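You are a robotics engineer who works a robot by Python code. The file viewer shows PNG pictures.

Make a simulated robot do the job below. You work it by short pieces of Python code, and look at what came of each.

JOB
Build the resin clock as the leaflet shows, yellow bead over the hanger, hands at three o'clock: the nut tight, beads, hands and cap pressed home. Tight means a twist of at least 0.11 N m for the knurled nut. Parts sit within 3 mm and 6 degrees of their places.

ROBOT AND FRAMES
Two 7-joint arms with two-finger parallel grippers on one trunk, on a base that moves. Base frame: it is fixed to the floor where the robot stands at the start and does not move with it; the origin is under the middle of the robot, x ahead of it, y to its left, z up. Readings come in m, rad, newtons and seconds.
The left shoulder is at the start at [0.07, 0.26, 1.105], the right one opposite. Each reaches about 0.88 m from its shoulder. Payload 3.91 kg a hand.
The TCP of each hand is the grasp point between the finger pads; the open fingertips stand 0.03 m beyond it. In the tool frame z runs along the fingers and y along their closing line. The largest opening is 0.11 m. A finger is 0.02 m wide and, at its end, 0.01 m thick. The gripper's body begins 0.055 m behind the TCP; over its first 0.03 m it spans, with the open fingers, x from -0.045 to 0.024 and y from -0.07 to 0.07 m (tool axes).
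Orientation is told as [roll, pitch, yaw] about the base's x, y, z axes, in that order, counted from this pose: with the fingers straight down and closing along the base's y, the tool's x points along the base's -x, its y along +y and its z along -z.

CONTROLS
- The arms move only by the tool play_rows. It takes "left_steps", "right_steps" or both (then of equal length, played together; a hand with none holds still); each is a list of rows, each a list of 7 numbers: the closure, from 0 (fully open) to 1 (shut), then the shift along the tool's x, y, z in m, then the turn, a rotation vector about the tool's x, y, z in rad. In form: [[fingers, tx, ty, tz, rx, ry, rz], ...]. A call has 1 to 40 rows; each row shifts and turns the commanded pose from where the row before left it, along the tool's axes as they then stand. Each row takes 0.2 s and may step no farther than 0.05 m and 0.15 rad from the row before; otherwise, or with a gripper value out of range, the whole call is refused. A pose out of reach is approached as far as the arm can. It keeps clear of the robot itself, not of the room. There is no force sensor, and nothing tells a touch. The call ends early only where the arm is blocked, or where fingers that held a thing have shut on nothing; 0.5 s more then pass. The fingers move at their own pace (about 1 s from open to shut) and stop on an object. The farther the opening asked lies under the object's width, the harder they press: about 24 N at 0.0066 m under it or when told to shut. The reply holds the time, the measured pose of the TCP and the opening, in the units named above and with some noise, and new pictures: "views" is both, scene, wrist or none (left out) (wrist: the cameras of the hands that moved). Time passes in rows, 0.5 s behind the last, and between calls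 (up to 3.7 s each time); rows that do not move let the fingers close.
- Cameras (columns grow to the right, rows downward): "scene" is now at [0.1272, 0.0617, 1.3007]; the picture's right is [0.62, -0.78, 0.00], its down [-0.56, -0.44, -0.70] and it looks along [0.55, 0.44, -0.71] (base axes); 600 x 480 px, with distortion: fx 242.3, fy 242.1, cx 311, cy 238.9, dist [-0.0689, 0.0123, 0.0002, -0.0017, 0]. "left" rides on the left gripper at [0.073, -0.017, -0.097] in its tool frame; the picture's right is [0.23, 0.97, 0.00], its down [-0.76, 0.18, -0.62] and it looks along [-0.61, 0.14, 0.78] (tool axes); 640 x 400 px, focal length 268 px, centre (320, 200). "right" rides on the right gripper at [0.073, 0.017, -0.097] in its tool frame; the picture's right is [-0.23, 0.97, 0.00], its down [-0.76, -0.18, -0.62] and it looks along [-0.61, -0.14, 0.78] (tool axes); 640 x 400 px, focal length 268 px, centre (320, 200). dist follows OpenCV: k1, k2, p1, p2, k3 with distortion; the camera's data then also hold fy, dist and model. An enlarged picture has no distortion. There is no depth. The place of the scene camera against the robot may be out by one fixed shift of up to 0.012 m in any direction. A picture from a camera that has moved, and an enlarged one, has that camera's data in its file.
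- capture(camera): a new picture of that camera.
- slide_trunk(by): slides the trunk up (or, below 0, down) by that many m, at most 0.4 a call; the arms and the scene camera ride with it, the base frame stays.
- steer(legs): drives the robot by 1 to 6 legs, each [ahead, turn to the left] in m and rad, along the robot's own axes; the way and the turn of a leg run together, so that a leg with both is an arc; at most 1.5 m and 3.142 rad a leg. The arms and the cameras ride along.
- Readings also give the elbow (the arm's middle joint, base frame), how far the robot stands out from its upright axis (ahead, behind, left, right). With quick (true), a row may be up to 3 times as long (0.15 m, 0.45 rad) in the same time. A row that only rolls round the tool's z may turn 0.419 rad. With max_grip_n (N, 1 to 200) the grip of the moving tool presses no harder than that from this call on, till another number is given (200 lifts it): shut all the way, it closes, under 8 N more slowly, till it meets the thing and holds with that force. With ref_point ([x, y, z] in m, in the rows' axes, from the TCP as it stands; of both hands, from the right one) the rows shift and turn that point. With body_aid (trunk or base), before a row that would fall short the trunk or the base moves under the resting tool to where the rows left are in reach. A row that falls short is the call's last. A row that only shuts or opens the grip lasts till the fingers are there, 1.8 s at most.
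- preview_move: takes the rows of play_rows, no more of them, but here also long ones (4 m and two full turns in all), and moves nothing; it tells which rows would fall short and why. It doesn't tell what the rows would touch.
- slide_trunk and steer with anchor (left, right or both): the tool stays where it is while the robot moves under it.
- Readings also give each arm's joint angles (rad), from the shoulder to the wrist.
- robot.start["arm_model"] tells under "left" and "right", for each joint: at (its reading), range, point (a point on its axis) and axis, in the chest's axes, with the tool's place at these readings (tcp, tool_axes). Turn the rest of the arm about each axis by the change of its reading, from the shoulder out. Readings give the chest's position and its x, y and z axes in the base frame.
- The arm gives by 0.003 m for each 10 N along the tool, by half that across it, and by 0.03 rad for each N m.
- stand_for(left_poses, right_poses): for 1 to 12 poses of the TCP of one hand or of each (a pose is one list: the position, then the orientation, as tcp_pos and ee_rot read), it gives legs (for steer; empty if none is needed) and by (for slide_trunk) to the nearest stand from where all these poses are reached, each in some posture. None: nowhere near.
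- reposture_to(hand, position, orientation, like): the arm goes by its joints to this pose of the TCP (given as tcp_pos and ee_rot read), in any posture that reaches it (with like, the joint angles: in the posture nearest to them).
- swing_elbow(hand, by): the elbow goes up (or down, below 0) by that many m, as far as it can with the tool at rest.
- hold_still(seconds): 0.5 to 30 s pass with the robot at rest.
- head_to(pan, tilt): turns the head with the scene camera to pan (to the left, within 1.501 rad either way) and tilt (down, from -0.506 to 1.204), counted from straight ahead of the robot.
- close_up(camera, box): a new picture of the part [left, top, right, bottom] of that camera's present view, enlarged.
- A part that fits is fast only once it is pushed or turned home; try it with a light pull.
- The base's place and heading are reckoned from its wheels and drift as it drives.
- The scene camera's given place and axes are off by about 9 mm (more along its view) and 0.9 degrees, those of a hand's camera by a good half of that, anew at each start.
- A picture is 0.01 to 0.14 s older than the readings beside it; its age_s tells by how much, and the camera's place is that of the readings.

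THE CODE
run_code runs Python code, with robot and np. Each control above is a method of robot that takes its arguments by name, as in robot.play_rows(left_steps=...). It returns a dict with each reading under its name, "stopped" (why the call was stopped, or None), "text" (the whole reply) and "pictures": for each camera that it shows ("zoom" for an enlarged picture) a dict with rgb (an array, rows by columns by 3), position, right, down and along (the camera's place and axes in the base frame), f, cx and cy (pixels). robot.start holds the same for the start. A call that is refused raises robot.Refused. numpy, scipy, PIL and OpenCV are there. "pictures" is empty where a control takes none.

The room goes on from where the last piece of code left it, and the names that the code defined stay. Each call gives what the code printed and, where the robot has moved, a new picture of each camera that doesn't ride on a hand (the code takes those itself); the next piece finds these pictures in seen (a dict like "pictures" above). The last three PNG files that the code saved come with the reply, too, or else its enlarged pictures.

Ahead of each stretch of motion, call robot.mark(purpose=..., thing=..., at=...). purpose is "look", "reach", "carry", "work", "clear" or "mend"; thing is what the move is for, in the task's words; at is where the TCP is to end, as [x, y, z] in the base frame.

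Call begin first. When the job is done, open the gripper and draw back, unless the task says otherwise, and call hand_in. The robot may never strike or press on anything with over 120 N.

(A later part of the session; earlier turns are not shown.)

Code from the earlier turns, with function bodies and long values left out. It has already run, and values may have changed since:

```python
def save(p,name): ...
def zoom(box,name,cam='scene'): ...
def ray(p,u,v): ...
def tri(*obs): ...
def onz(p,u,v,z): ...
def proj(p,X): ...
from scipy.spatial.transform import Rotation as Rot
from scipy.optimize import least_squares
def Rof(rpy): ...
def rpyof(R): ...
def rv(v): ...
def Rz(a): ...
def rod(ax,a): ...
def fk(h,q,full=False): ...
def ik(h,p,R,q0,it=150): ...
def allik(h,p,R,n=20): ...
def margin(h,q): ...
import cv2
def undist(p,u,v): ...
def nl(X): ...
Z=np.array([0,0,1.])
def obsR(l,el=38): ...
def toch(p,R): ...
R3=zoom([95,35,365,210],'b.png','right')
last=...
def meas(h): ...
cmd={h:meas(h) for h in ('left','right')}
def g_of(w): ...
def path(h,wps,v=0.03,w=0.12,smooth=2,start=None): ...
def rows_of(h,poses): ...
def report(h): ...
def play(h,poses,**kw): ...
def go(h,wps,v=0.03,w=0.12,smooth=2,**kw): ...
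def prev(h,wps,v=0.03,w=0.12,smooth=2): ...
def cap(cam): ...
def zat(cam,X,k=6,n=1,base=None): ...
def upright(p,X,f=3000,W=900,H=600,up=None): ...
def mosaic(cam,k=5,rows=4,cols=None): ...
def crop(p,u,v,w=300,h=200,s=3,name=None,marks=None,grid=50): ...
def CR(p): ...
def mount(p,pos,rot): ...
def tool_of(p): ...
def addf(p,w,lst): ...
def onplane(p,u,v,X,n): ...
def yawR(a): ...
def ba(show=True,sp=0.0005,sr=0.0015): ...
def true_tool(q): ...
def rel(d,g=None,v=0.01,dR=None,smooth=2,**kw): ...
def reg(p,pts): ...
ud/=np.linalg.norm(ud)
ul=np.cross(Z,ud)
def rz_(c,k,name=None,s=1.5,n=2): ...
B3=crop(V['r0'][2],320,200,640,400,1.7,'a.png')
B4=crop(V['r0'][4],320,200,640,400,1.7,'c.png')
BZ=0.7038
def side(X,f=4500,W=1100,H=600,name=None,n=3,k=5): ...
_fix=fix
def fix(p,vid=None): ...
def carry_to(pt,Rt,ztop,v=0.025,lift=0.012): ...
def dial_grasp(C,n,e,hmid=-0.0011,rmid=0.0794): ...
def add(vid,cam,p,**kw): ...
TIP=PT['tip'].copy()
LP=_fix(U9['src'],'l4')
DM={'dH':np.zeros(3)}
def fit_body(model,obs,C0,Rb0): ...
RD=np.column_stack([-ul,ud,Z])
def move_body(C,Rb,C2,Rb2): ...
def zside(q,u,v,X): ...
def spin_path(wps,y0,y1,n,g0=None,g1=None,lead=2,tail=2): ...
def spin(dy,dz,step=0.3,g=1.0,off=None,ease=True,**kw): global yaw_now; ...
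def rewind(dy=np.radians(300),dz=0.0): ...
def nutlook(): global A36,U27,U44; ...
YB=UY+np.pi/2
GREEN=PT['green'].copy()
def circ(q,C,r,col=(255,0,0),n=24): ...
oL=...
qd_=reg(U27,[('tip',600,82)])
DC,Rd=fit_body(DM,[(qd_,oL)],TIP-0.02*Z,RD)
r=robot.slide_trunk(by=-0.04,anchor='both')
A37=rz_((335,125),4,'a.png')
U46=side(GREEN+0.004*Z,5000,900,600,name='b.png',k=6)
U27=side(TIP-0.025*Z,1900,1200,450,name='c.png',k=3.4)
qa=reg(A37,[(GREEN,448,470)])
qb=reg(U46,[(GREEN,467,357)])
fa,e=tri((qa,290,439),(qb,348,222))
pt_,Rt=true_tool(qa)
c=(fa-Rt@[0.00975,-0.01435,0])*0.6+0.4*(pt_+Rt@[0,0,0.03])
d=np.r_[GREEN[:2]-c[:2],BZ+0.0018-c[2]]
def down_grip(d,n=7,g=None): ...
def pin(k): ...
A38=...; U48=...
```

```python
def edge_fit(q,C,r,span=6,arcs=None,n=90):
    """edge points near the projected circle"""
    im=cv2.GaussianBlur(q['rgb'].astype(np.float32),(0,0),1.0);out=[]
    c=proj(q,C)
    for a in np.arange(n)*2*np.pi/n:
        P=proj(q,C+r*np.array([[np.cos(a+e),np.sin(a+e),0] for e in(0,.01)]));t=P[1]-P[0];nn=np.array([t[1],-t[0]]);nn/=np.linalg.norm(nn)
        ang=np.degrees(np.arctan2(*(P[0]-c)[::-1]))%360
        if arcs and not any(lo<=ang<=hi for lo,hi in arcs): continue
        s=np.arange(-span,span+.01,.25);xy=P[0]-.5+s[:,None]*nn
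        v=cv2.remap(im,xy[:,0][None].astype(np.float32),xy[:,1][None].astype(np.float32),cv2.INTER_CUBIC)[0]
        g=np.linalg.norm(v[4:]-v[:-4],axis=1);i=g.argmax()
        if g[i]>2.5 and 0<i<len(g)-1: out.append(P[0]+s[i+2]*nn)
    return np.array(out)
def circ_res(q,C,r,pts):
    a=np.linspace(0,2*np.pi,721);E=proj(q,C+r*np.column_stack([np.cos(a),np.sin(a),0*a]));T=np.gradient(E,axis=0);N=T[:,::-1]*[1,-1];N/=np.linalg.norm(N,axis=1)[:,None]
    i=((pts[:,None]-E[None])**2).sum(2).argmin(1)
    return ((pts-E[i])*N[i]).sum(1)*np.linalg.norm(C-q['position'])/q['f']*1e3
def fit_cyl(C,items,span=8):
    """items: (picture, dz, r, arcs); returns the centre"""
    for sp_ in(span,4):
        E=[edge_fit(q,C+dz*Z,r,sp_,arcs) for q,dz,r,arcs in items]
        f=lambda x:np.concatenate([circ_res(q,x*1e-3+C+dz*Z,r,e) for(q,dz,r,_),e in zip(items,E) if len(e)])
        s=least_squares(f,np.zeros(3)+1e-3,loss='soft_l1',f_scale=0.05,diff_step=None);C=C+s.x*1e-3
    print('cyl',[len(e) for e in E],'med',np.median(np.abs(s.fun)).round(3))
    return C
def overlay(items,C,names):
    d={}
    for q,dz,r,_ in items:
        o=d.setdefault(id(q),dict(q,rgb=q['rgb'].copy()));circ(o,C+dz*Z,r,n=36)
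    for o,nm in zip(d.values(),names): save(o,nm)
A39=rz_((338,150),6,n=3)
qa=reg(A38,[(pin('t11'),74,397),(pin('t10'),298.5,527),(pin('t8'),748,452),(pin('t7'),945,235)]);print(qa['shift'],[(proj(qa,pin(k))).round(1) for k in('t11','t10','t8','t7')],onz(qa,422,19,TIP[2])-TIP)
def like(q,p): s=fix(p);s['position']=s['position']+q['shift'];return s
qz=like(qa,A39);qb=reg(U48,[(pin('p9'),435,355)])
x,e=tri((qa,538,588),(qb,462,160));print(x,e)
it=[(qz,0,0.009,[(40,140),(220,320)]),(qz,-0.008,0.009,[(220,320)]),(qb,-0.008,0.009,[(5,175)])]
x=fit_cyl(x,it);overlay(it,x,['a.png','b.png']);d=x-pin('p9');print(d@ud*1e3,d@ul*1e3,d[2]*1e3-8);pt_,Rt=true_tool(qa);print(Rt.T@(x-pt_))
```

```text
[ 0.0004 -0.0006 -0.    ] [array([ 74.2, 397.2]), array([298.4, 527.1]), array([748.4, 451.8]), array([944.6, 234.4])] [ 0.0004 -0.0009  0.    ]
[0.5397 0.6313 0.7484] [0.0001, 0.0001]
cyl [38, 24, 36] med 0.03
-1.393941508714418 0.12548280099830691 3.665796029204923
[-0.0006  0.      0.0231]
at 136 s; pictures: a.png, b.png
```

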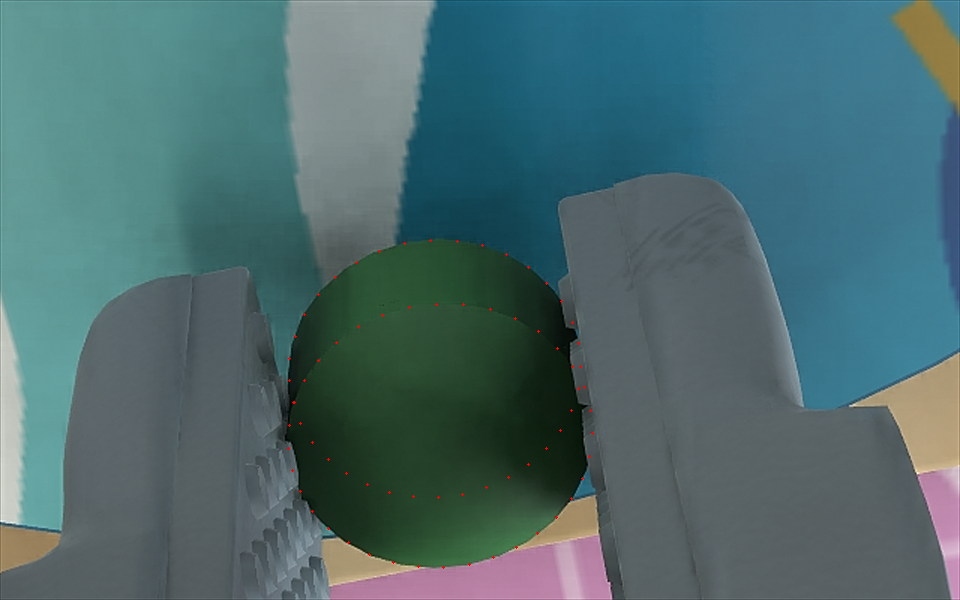

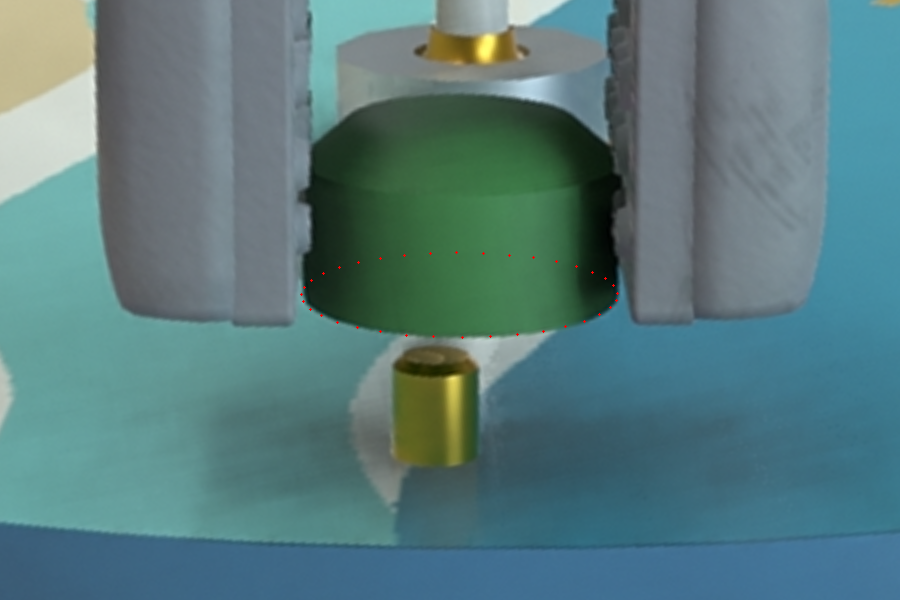

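```python
cs=np.array([onz(qa,u,v,DC[2]) for u,v in[(906,207),(994,245),(985,264),(897,226)]]);TL=np.linalg.norm(cs[0]+cs[3]-cs[1]-cs[2])/2;TW=np.linalg.norm(cs[0]+cs[1]-cs[2]-cs[3])/2;print(TL,TW)
TIP=np.r_[DC[:2]*0.3+0.7*onz(qa,422,19,TIP[2])[:2],TIP[2]]
def find_ticks(q,keys,rng_=0.003):
    out=[];res=0.0001
    for k in keys:
        X=pin(k);e=(X-DC)/np.linalg.norm(X-DC);f=np.cross(Rd[:,2],e)
        a=np.arange(-110,111)*res;b=np.arange(-55,56)*res
        uv=proj(q,X+a[None,:,None]*e+b[:,None,None]*f)-.5;H,W=q['rgb'].shape[:2]
        c=uv[55,[40,180]]
        if c.min()<3 or c[:,0].max()>W-3 or c[:,1].max()>H-3: continue
        im=cv2.remap(q['rgb'].astype(np.float32),uv[...,0].astype(np.float32),uv[...,1].astype(np.float32),cv2.INTER_CUBIC,borderMode=cv2.BORDER_REPLICATE)
        G=lambda m:np.sqrt((cv2.Sobel(m,-1,1,0)**2+cv2.Sobel(m,-1,0,1)**2).reshape(*m.shape[:2],-1).sum(2))
        g=G(cv2.GaussianBlur(im,(0,0),1.5))
        ta=np.arange(-80,81)*res;tb=np.arange(-25,26)*res
        T=G(cv2.GaussianBlur(((np.abs(ta)[None]<TL/2)&(np.abs(tb)[:,None]<TW/2)).astype(np.float32),(0,0),2.2))
        m=cv2.matchTemplate(g,T,cv2.TM_CCOEFF_NORMED);j,i=np.unravel_index(m.argmax(),m.shape)
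        if m.max()>0.55: out.append((X,*proj(q,X+(i-30)*res*e+(j-30)*res*f),k,m.max()))
    return out
ALLT=[k for k in DM if k[0]=='t']
def reg_dial(p):
    t=find_ticks(fix(p),ALLT);q=reg(p,[x[:3] for x in t])
    print('ticks',[(x[3],round(float(x[4]),2),round(float(np.linalg.norm(proj(q,x[0])-x[1:3])),1)) for x in t],q['shift']);return q
reg_dial(A38)
p,R=cmd['right'];p=p-np.r_[d[:2],0]
go('right',[(p-0.002*Z,None,None),(p-(d[2]-0.008-0.0002)*Z,None,None)],v=0.003)
BT=Rt.T@(x-pt_);LSH=qb['shift']
def bead_look(k,r=0.009,h=0.008,names=('a.png','b.png')):
    global qa,qz,qb,BT
    qa=reg_dial(rz_((330,120),1.6,None,1.7));qz=like(qa,rz_((338,150),6,n=3));qb=side(pin(k)+0.004*Z,4500*np.linalg.norm(LP['position']-pin(k))/0.255,900,600,k=6);qb['position']=qb['position']+LSH
    pt_,Rt=true_tool(qa);it=[(qz,0,r,[(40,140),(220,320)]),(qz,-h,r,[(220,320)]),(qb,-h,r,[(5,175)])]
    x=fit_cyl(pt_+Rt@BT,it);overlay(it,x,names);d=x-pin(k);BT=Rt.T@(x-pt_)
    print('bead-pin ud %.2f ul %.2f  above dial %.2f'%(d@ud*1e3,d@ul*1e3,(d[2]-h+0.0055)*1e3),'in tool',BT*1e3,'tool z - cmd z',round((pt_[2]-cmd['right'][0][2])*1e3,2));return d
d=bead_look('p9')
```

```text
0.014024017056669568 0.0023932389793909405
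ticks [('t7', 0.97, 0.7), ('t8', 0.95, 0.5), ('t10', 0.86, 0.8), ('t11', 0.93, 0.1)] [ 0.0005 -0.0007 -0.0003]
right t 137.0 pos [0.5423 0.6331 0.7694] err mm [ 0.   0.6 -0.6] rot [0.002, 0.002, 1.919] rerr [-0.003  0.001  0.003] w 0.0168 q [1.309, -0.171, -1.99, 1.176, -1.133, -0.099, 1.433] chest [0.1195, 0.4157, 1.2454]  
ticks [('t7', 0.96, 0.7), ('t8', 0.91, 0.3), ('t10', 0.87, 0.5), ('t11', 0.92, 0.2)] [-0.0004 -0.0016  0.0001]
cyl [43, 24, 36] med 0.028
bead-pin ud 0.58 ul -0.58  above dial 5.34 in tool [-0.5898  0.0356 23.0668] tool z - cmd z -2.13
at 137 s; pictures: scene, a.png, b.png
```

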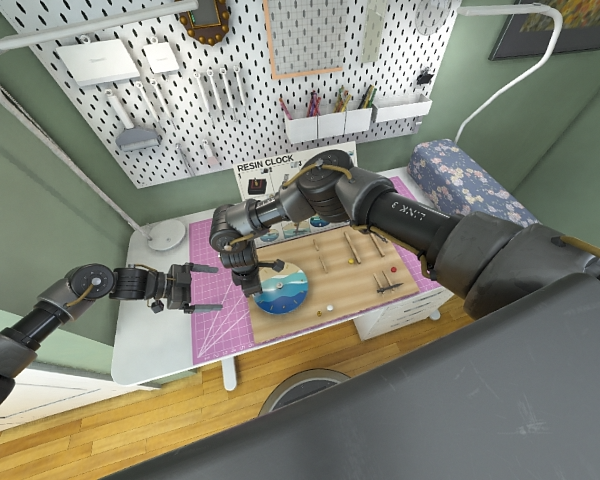

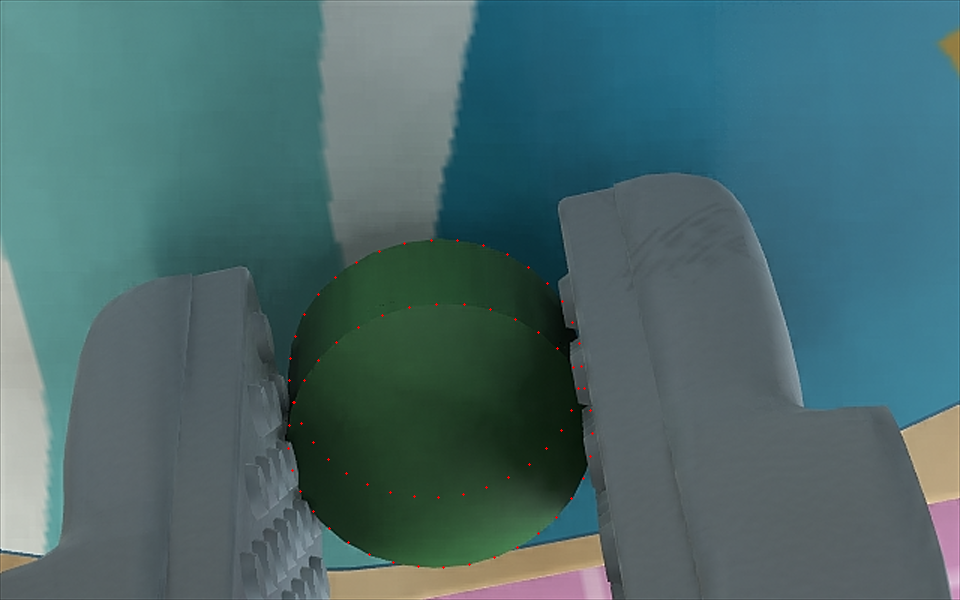

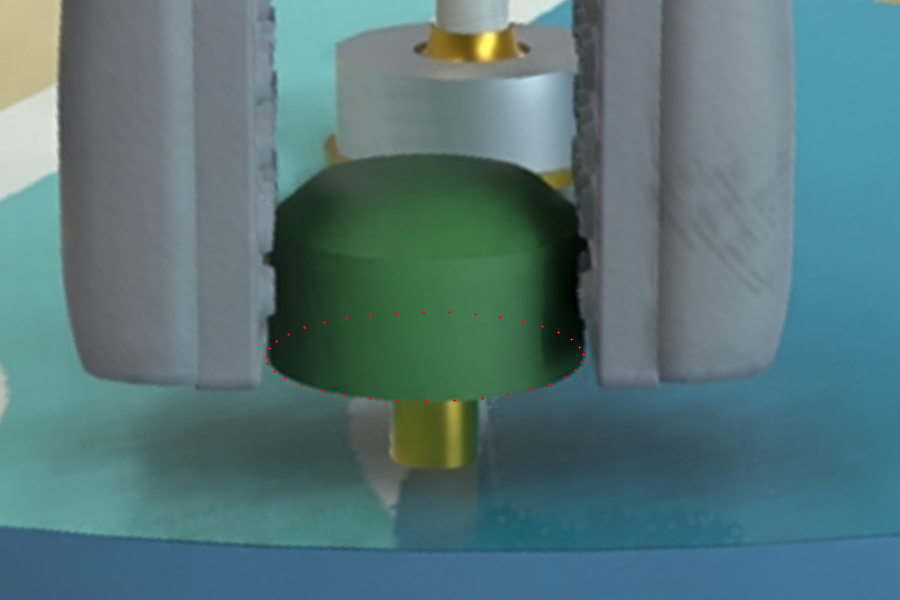

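```python
robot.mark(purpose='work',thing='green bead',at=(pin('p9')+0.026*Z).tolist())
p,R=cmd['right'];p=p-np.r_[d[:2],0]*0.75;zhome=p[2]-(d[2]-0.008+0.0055)
go('right',[(p-0.0003*Z,None,None),(np.r_[p[:2],zhome-0.0015],None,None)],v=0.002)
d=bead_look('p9')
```

```text
right t 138.4 pos [0.5406 0.6326 0.7622] err mm [-1.1 -0.1 -1. ] rot [0.002, 0.0, 1.919] rerr [-0.001  0.002  0.003] w 0.0168 q [1.307, -0.18, -2.019, 1.169, -1.105, -0.087, 1.438] chest [0.1192, 0.4158, 1.2455]  
ticks [('t7', 0.95, 0.7), ('t8', 0.92, 1.2), ('t10', 0.88, 0.3), ('t11', 0.94, 1.7)] [ 0.0001  0.0002 -0.    ]
cyl [46, 24, 19] med 0.036
bead-pin ud 0.02 ul 0.09  above dial -0.49 in tool [-0.8012 -0.0128 23.4647] tool z - cmd z -0.71
at 138 s; pictures: scene, a.png, b.png
```

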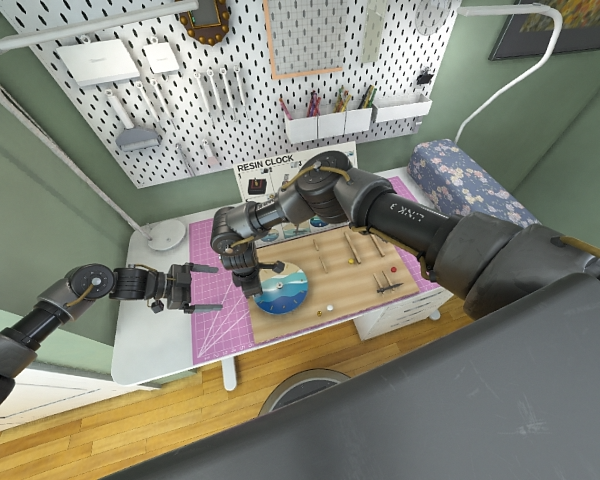

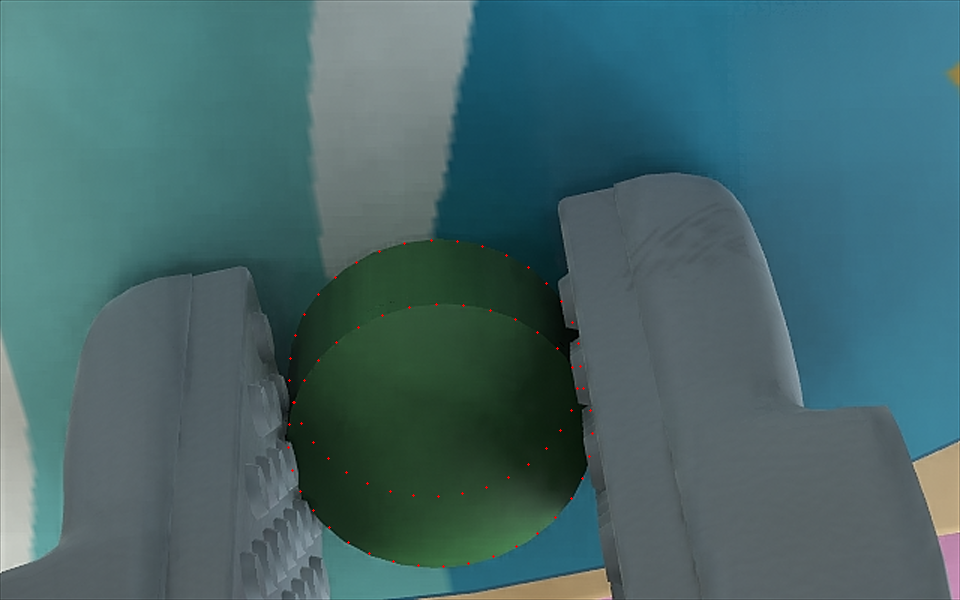

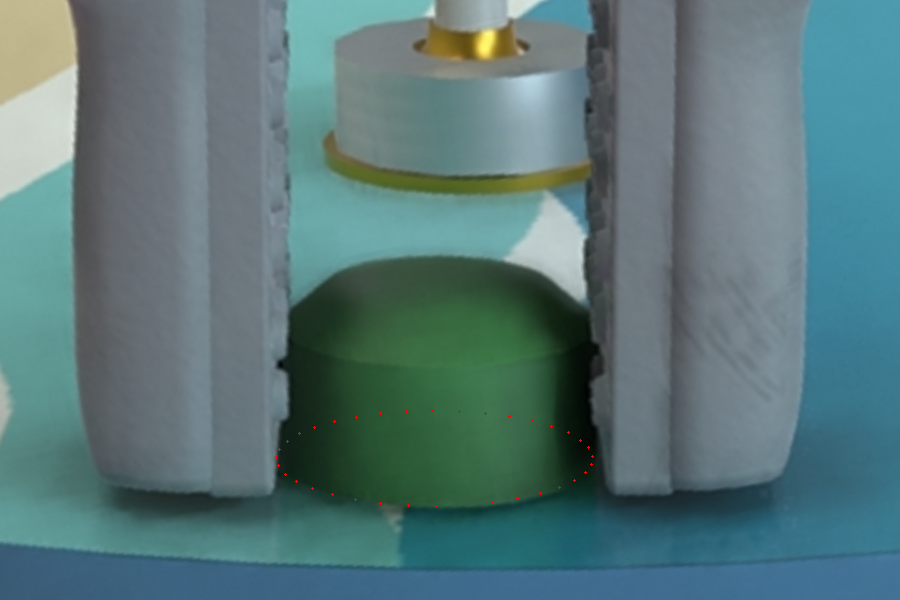

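```python
rel(-0.004*Z,v=0.0015,smooth=1)
Ua=qb
U49=side(pin('p9')+0.004*Z,4500*np.linalg.norm(LP['position']-pin('p9'))/0.255,900,600,name='b.png',k=6);A40=rz_((338,150),6,'a.png')
```

```text
right t 139.1 pos [0.5393 0.6341 0.7626] err mm [-2.4  1.4  3.4] rot [0.0, 0.0, 1.919] rerr [0.    0.    0.003] w 0.0168 q [1.306, -0.183, -2.019, 1.161, -1.105, -0.086, 1.435] chest [0.1171, 0.4163, 1.2454]
at 139 s; pictures: scene, b.png, a.png
```

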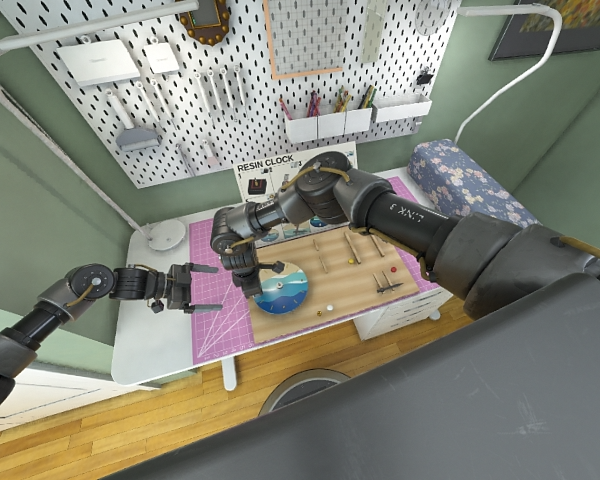

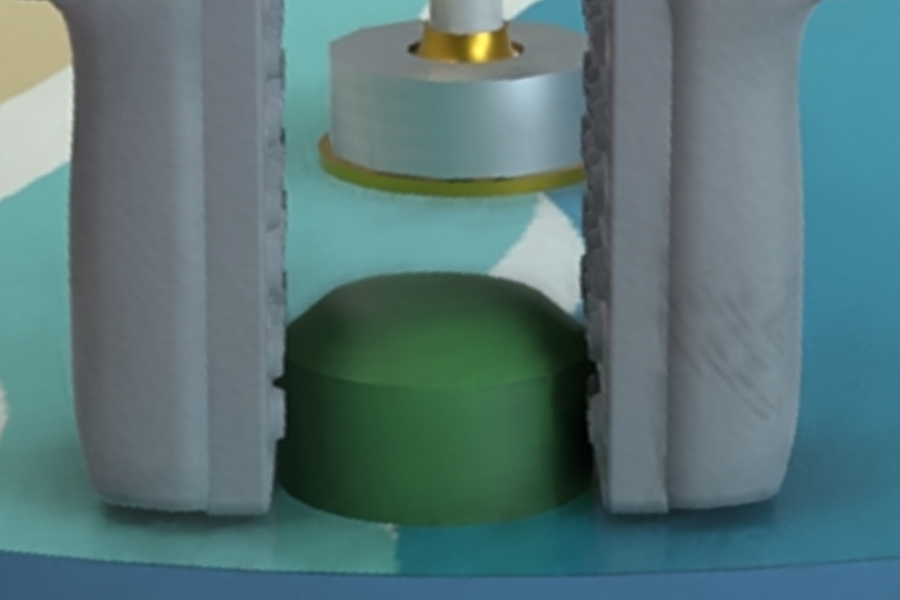

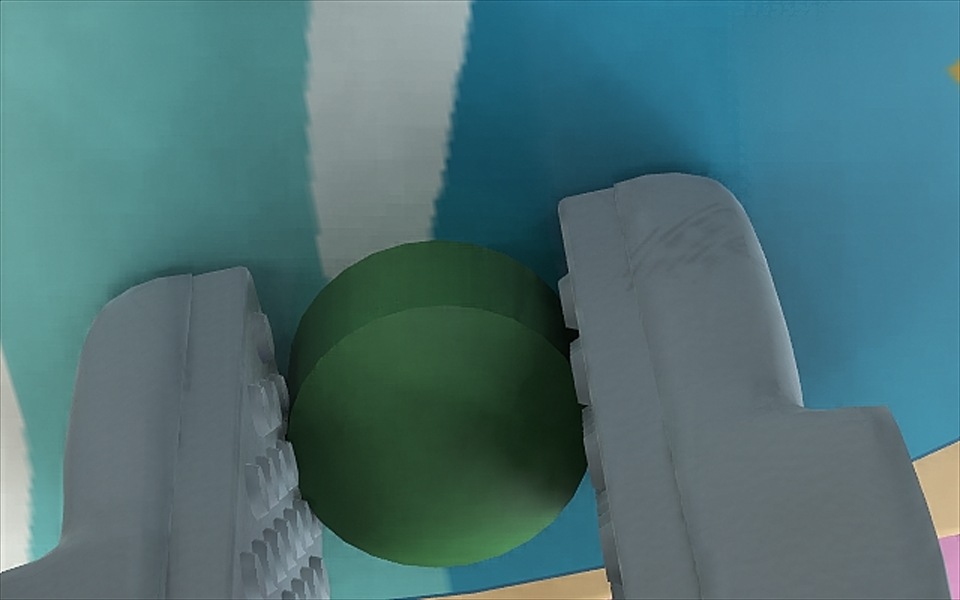

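```python
p,R=cmd['right']
go('right',[(np.r_[p[:2],zhome+0.002],None,None)],v=0.003,smooth=1)
U50=side(pin('p9')+0.004*Z,4500*np.linalg.norm(LP['position']-pin('p9'))/0.255,900,600,name='b.png',k=6);A41=rz_((338,150),6,'a.png');U27=side(TIP-0.025*Z,1900,1200,450,name='c.png',k=3.4)
```

```text
right t 140.1 pos [0.5403 0.6319 0.7649] err mm [-1.4 -0.8 -1.8] rot [0.003, 0.001, 1.915] rerr [-0.002  0.002 -0.001] w 0.0168 q [1.309, -0.178, -2.014, 1.175, -1.11, -0.089, 1.442] chest [0.1189, 0.4151, 1.2448]
at 140 s; pictures: scene, b.png, a.png, c.png
```

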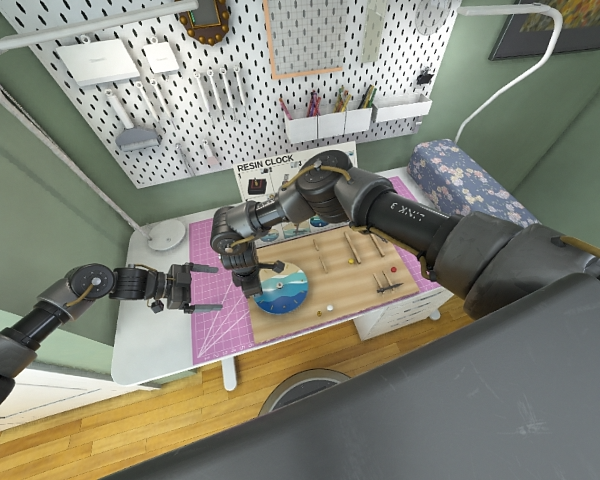

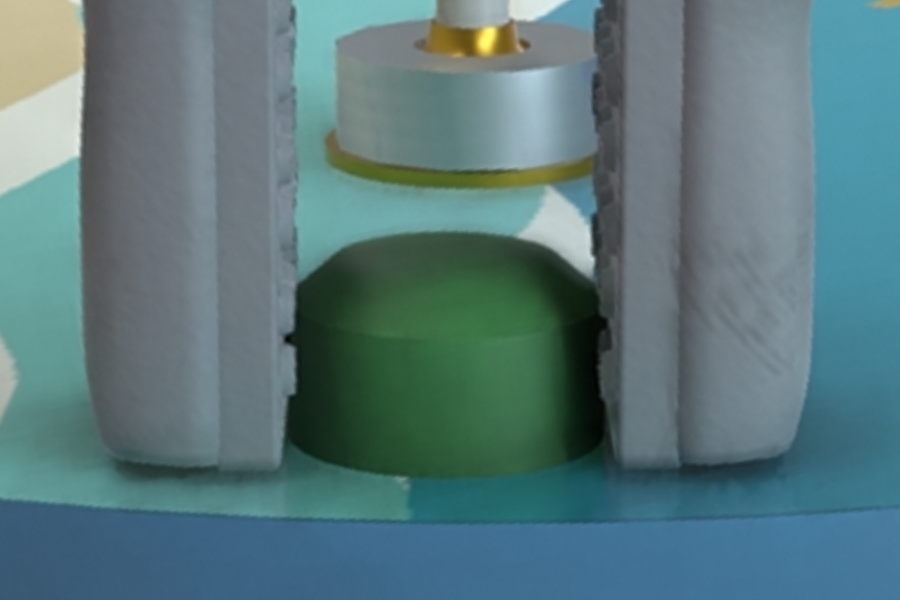

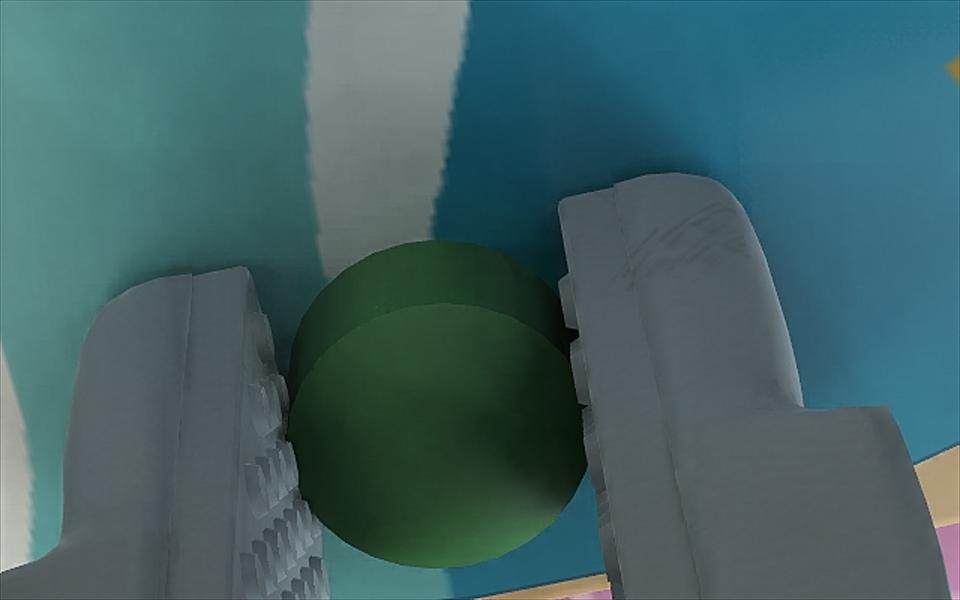

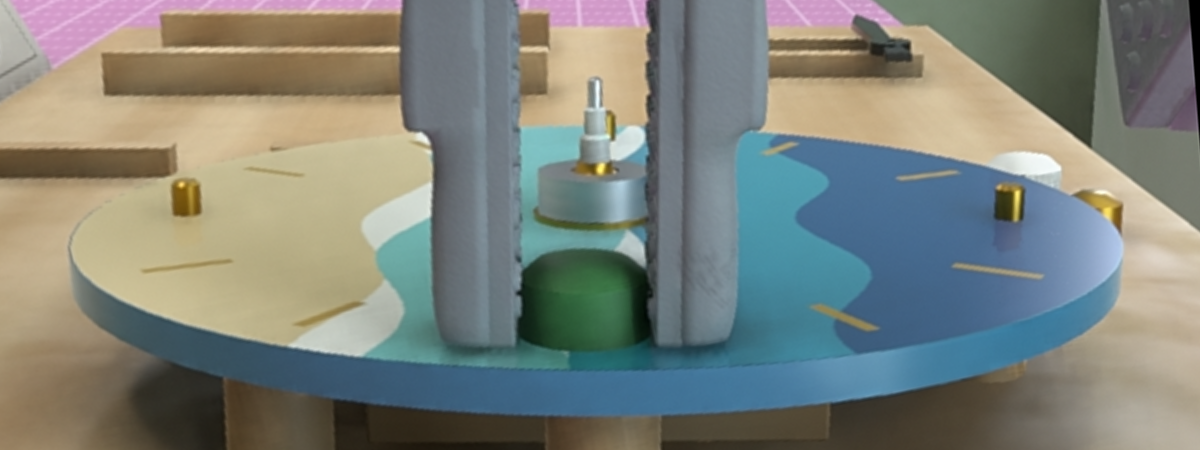

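```python
def let_go(thing,z,w=0.027):
    p,R=cmd['right'];p=np.r_[p[:2],z]
    robot.mark(purpose='clear',thing=thing,at=(p+0.03*Z).tolist())
    play('right',[(p,R,1.0),(p,R,1.0),(p,R,g_of(w))])
let_go('green bead',zhome)
WHITE=onz(fix(B3,'r0'),104,505,BZ+0.008)
robot.mark(purpose='reach',thing='white bead',at=[WHITE[0],WHITE[1],BZ+0.032])
go('right',carry_to(np.r_[WHITE[:2],BZ+0.048],yawR(YB),0.802,0.03),smooth=3)
A42=rz_((335,125),3,'a.png');U51=side(WHITE+0.006*Z,6000,900,600,name='b.png',k=6);U27=side(TIP-0.025*Z,1900,1200,450,name='c.png',k=3.4)
```

```text
right t 141.1 pos [0.541  0.6338 0.7629] err mm [-0.7  1.1 -1.8] rot [0.003, 0.003, 1.915] rerr [-0.004  0.002 -0.001] w 0.027 q [1.307, -0.183, -2.016, 1.164, -1.11, -0.087, 1.436] chest [0.1188, 0.4151, 1.2449]  
right t 144.9 pos [0.5043 0.4074 0.7502] err mm [-1.2  0.2 -1.6] rot [0.004, 0.003, 1.915] rerr [-0.004  0.003 -0.001] w 0.027 q [1.251, 0.347, -2.073, 1.953, -1.096, -0.497, 1.613] chest [0.118, 0.416, 1.2446]
at 145 s; pictures: scene, a.png, b.png, c.png
```

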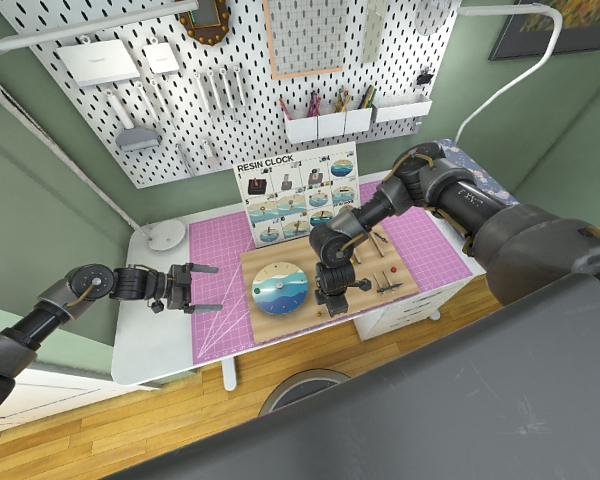

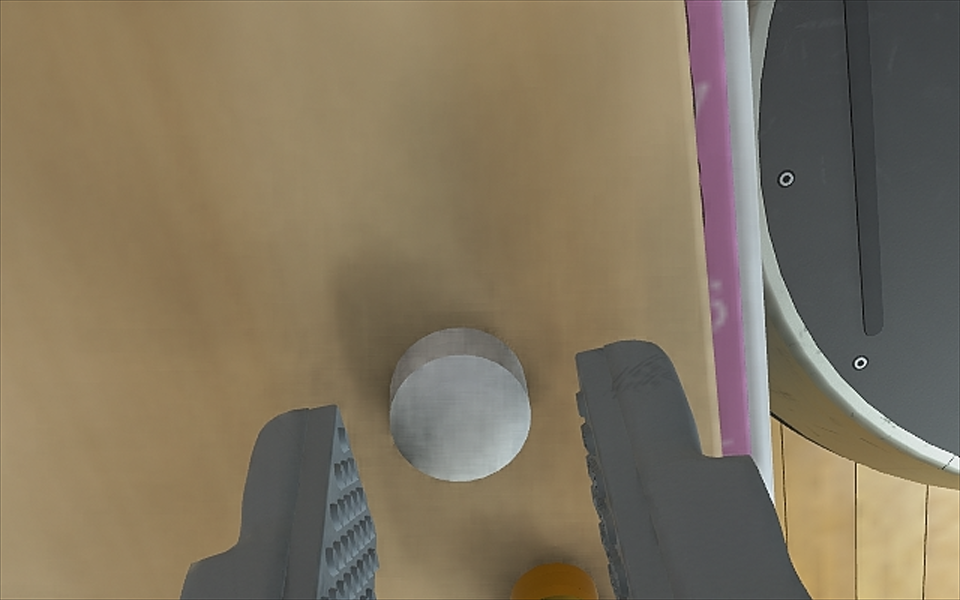

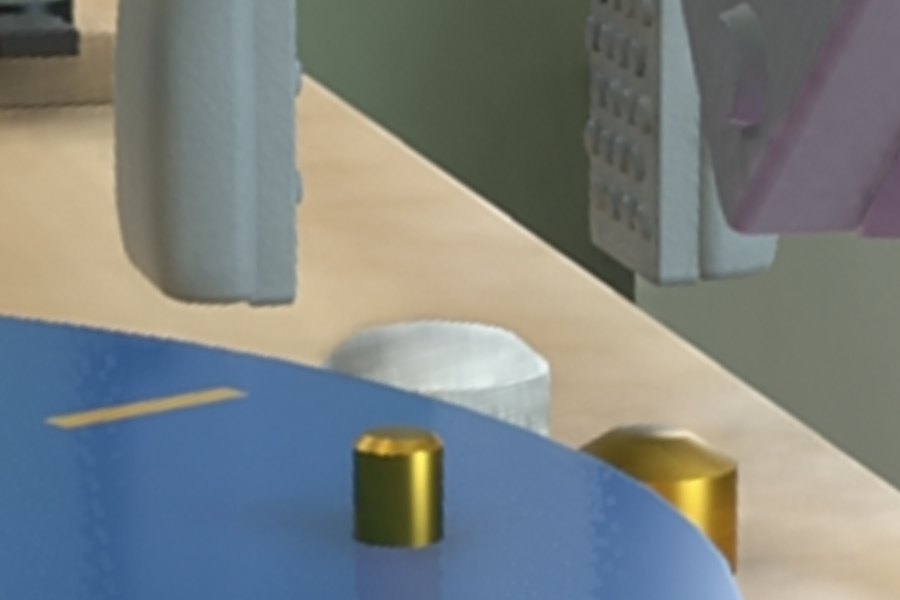

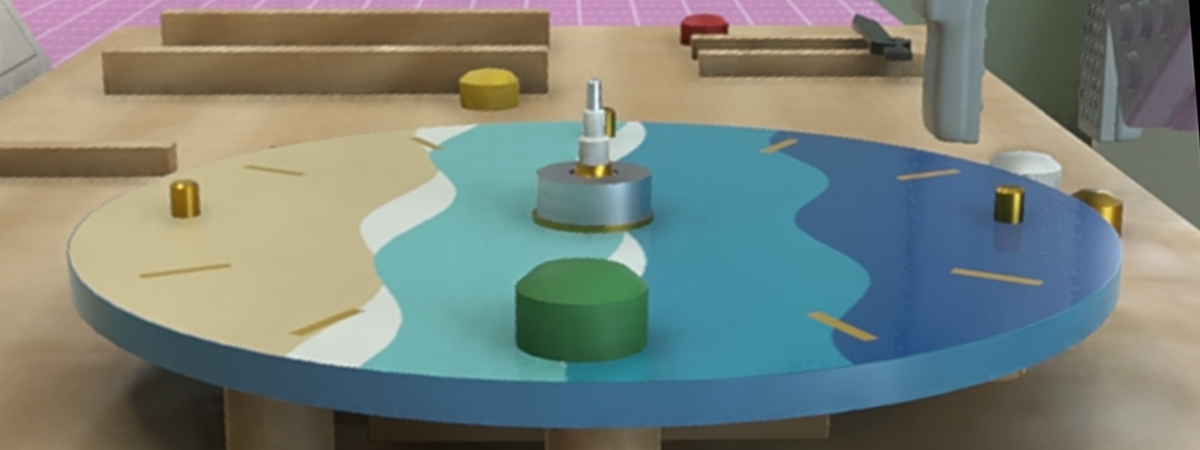

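```python
def left_reg(refit=False):
    """keeps the side camera registered to the dial"""
    global Rd,LSH
    U=side(TIP-0.025*Z,1900,1200,450,k=3.4)
    for it_ in range(2):
        t=find_ticks(U,ALLT)
        if len(t)<4: print('few ticks',len(t));break
        def res(x):
            out=[]
            for X,u,v,k,m in t:
                o,d_=ray(U,u,v);w=DC+Rz(x[2]*refit)@(X-DC)-o-x[0]*ud-x[1]*Z;out.append(w-(w@d_)*d_)
            return np.r_[np.ravel(out)*1e3,x[2]]
        s=least_squares(res,np.zeros(3),loss='soft_l1',f_scale=0.1);sh=s.x[0]*ud+s.x[1]*Z
        LP['position']=LP['position']+sh;U['position']=U['position']+sh;Rd=Rz(s.x[2]*refit)@Rd
        print('left',len(t),(s.x*1e3).round(2),np.abs(s.fun).max().round(2))
    LSH=np.zeros(3)
qa=reg(A42,[(WHITE,460,418)]);qb=reg(U51,[(WHITE,440,368)])
fc,e=tri((qa,575,354),(qb,590,243));pt_,Rt=true_tool(qa);print(fc,e,pt_+Rt@[0.00975,0.0143,0.03])
c=(fc-Rt@[0.00975,0.0143,0])*0.6+0.4*(pt_+Rt@[0,0,0.03]);print('tips centre',c,(c-WHITE)*1e3)
left_reg(True)
down_grip(np.r_[WHITE[:2]-c[:2],BZ+0.002-c[2]])
if last['right_width']>0.015 and not last['stopped']:
    robot.mark(purpose='carry',thing='white bead',at=(pin('p6')+0.026*Z).tolist())
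    go('right',carry_to(pin('p6')+Z*0.0365,yawR(YB),0.782),smooth=3,max_grip_n=200)
    left_reg();d=bead_look('p6')
```

```text
[0.4945 0.3934 0.7194] [0.0003, 0.0003] [0.4943 0.3933 0.7195]
tips centre [0.5046 0.4074 0.7194] [-0.9191  0.2113  7.615 ]
left 5 [-0.98 -0.37  7.39] 0.14
left 6 [ 0.02  0.   -0.75] 0.12
right t 147.2 pos [0.5055 0.4065 0.7364] err mm [-1.  -0.4 -1.8] rot [0.003, 0.003, 1.917] rerr [-0.004  0.002  0.001] w 0.0172 q [1.223, 0.349, -2.079, 1.911, -1.07, -0.506, 1.567] chest [0.1179, 0.416, 1.2446]  
right t 150.0 pos [0.493  0.5435 0.7713] err mm [-1.1  0.3 -2. ] rot [0.001, -0.005, 1.919] rerr [0.004 0.003 0.003] w 0.017 q [1.288, 0.026, -1.974, 1.663, -1.182, -0.318, 1.682] chest [0.1179, 0.4161, 1.2449]  
left 6 [0.04 0.   0.  ] 0.17
left 6 [ 0.02 -0.    0.  ] 0.14
ticks [('t4', 0.94, 0.7), ('t5', 0.94, 0.7), ('t7', 0.62, 0.5), ('t11', 0.94, 0.5)] [ 0.0003 -0.0001 -0.0003]
cyl [42, 24, 32] med 0.023
bead-pin ud -1.09 ul -0.42  above dial 7.89 in tool [-0.5564  0.0445 23.8825] tool z - cmd z -2.23
at 150 s; pictures: scene, a.png, b.png
```

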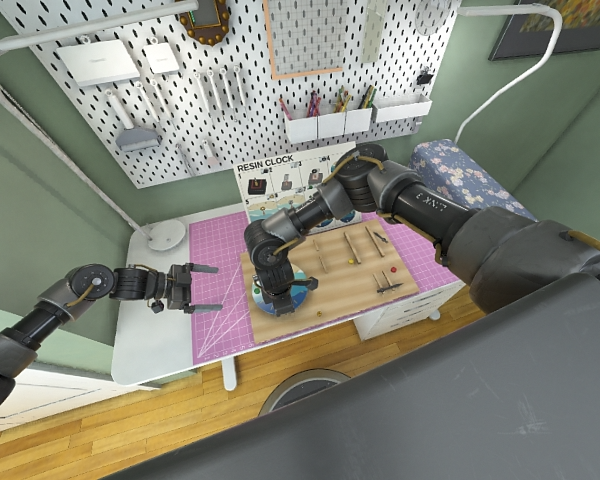

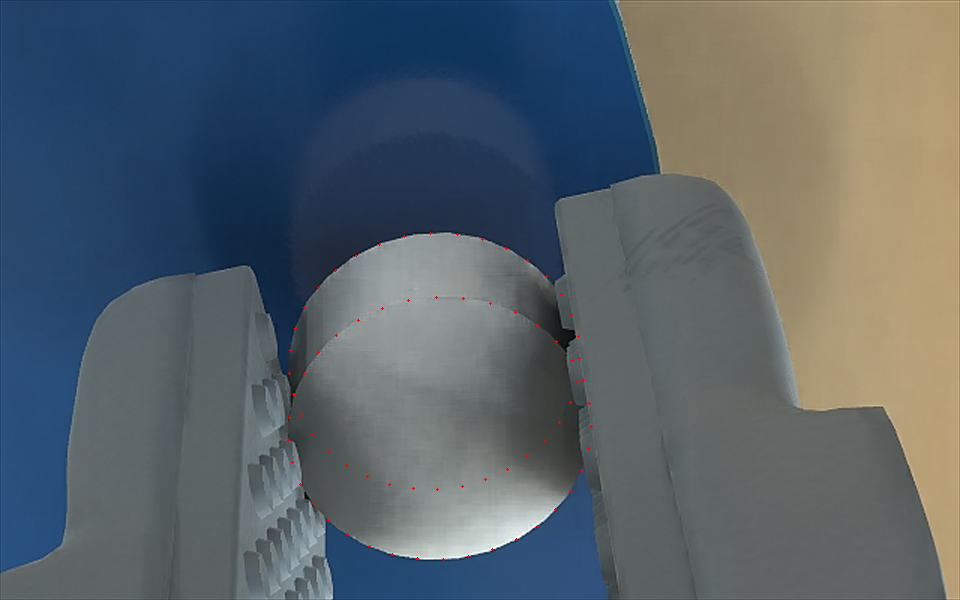

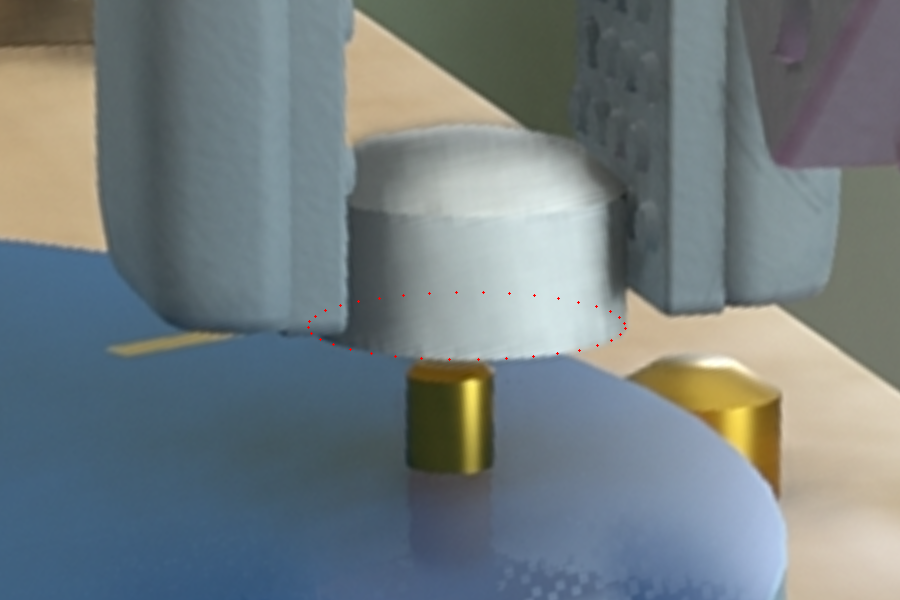

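```python
def seat_bead(k,thing,d,over=0.0015):
    global zhome
    p,R=cmd['right'];p=p-np.r_[d[:2],0]*0.8
    go('right',[(p-(d[2]-0.008-0.0003)*Z,None,None)],v=0.002)
    d=bead_look(k)
    if np.linalg.norm(d[:2])>0.0012: print('not centred');return d
    robot.mark(purpose='work',thing=thing,at=(pin(k)+0.026*Z).tolist())
    p,R=cmd['right'];p=p-np.r_[d[:2],0]*0.75;zhome=p[2]-(d[2]-0.008+0.0055)
    go('right',[(p-0.0003*Z,None,None),(np.r_[p[:2],zhome-over],None,None)],v=0.002)
    return bead_look(k)
def pin_pic(k,name,H=600): return side(pin(k)+0.002*Z,4500*np.linalg.norm(LP['position']-pin(k))/0.255,900,H,name=name,k=6)
def toz(z,v=0.0015):
    p,R=cmd['right'];return go('right',[(np.r_[p[:2],z],None,None)],v=v,smooth=1)
d=seat_bead('p6','white bead',d)
if d[2]-0.0025<0.0015 and np.linalg.norm(d[:2])<0.0007:
    pin_pic('p6','a.png');toz(zhome-0.0058);pin_pic('p6','b.png');toz(zhome+0.002,0.003);pin_pic('p6','c.png')
```

```text
right t 150.8 pos [0.4938 0.5426 0.7694] err mm [-1.  -1.3 -1.9] rot [0.001, -0.003, 1.919] rerr [0.002 0.002 0.003] w 0.017 q [1.299, 0.019, -1.997, 1.66, -1.161, -0.307, 1.684] chest [0.118, 0.416, 1.2441]  
ticks [('t4', 0.93, 0.3), ('t5', 0.93, 0.2), ('t7', 0.7, 0.4), ('t11', 0.94, 0.0)] [ 0.0007 -0.001  -0.0003]
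cyl [45, 24, 34] med 0.018
bead-pin ud -0.09 ul -0.64  above dial 5.55 in tool [-0.6094 -0.0063 23.9765] tool z - cmd z -2.39
right t 152.5 pos [0.4948 0.5442 0.7622] err mm [ 0.1 -0.1 -2. ] rot [-0.001, -0.005, 1.919] rerr [0.005 0.001 0.003] w 0.017 q [1.286, 0.017, -2.004, 1.644, -1.15, -0.316, 1.672] chest [0.1178, 0.4161, 1.2441]  
ticks [('t4', 0.94, 1.7), ('t5', 0.94, 0.7), ('t7', 0.69, 2.5), ('t11', 0.9, 2.3)] [-0.0005 -0.0007 -0.0009]
cyl [46, 24, 8] med 0.028
bead-pin ud 0.08 ul 0.14  above dial -1.18 in tool [-0.4731  0.0335 23.705 ] tool z - cmd z -2.34
right t 153.3 pos [0.4947 0.5443 0.7622] err mm [ 0.  -0.   2.3] rot [0.0, -0.001, 1.918] rerr [0.001 0.    0.002] w 0.017 q [1.285, 0.017, -2.002, 1.641, -1.15, -0.314, 1.67] chest [0.1174, 0.4156, 1.245]  
right t 154.3 pos [0.4937 0.544  0.7653] err mm [-1.  -0.3 -2.4] rot [0.007, -0.002, 1.919] rerr [-0.     0.007  0.003] w 0.017 q [1.29, 0.019, -1.997, 1.646, -1.157, -0.307, 1.672] chest [0.1194, 0.4158, 1.2448]
at 154 s; pictures: scene, a.png, b.png, c.png
```

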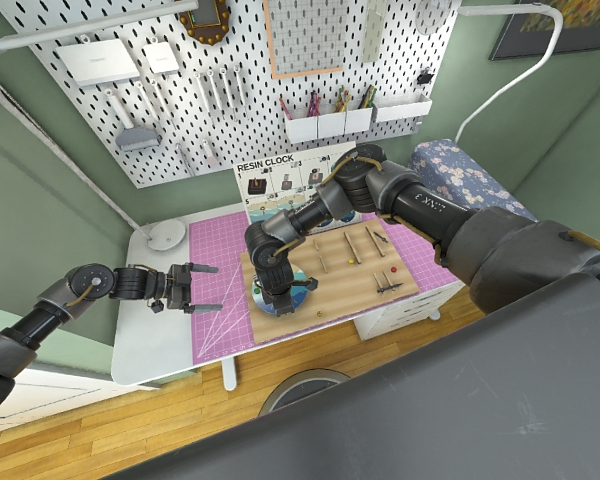

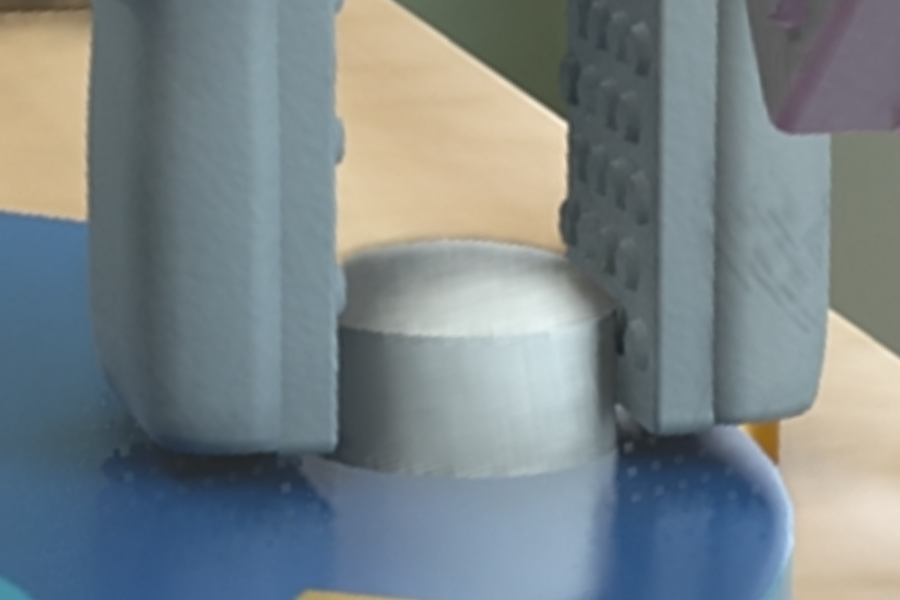

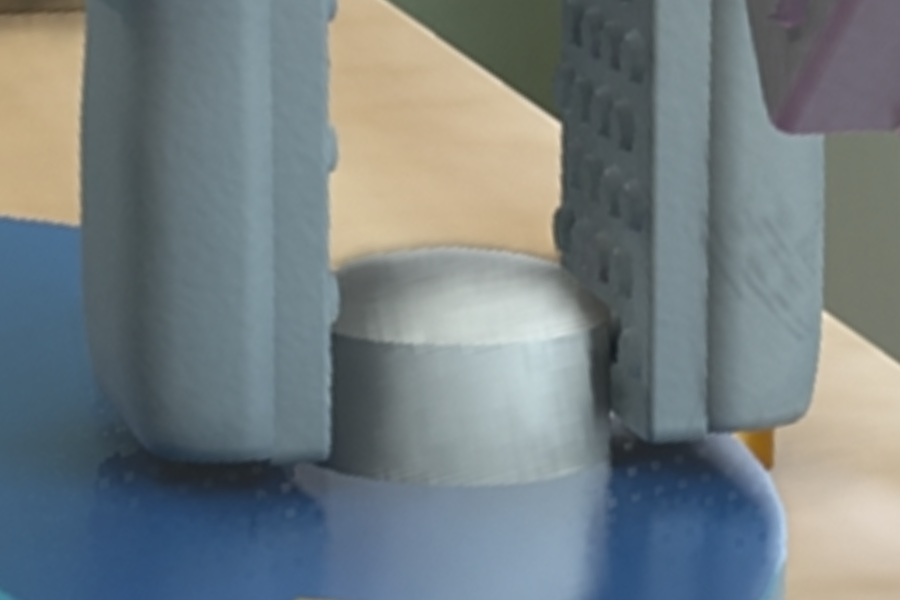

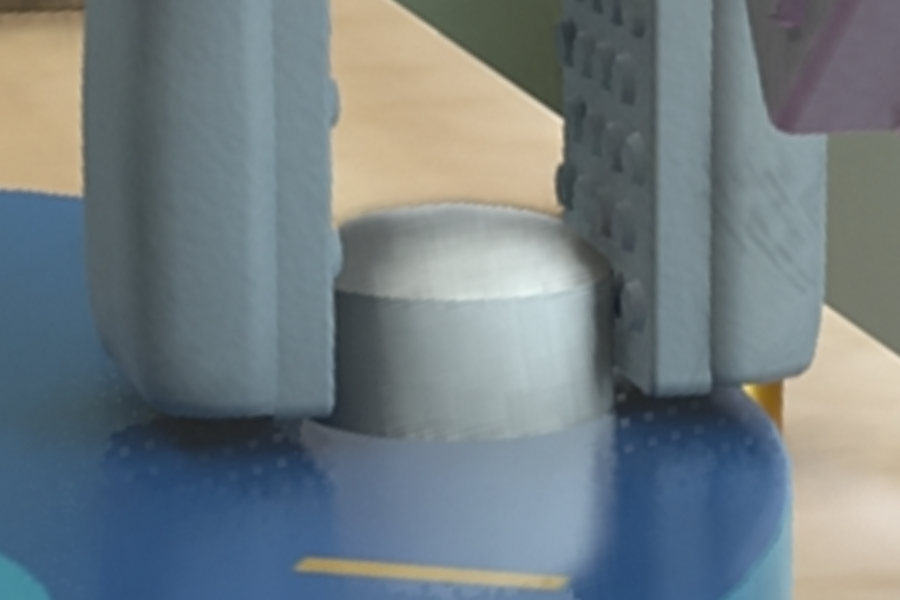

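```python
let_go('white bead',zhome)
q0=_fix(R3|{'cam':'right'},'r0');RED=onz(q0,125,213,BZ+0.008);print(RED,onz(fix(B4,'r0'),262,668,BZ+0.008))
robot.mark(purpose='reach',thing='red bead',at=[RED[0],RED[1],BZ+0.032])
go('right',carry_to(np.r_[RED[:2],BZ+0.050],yawR(YB),0.79,0.035),smooth=3)
left_reg(True)
M3=mosaic('right',4,3);save(crop(M3,1280,600,2560,1200,0.45),'c.png')
A43=rz_((335,125),3,'a.png');U52=side(RED+0.006*Z,8000,900,600,name='b.png',k=6)
```

```text
right t 155.1 pos [0.493  0.5438 0.7643] err mm [-1.7 -0.5 -1.4] rot [0.001, -0.004, 1.916] rerr [ 0.003  0.002 -0.   ] w 0.0265 q [1.286, 0.017, -1.998, 1.642, -1.155, -0.312, 1.672] chest [0.1189, 0.4157, 1.245]  
[0.646  0.1919 0.7118] [0.6452 0.1924 0.7118]
right t 159.3 pos [0.6449 0.1908 0.7534] err mm [-1.1 -1.1 -0.4] rot [0.001, -0.004, 1.916] rerr [ 0.003  0.002 -0.   ] w 0.0265 q [1.34, 0.96, -2.149, 1.791, -0.838, -0.279, 0.813] chest [0.1188, 0.4145, 1.2449]  
left 6 [0.42 0.02 1.78] 0.11
left 6 [-0.02  0.    0.06] 0.19
at 159 s; pictures: scene, c.png, a.png, b.png
```

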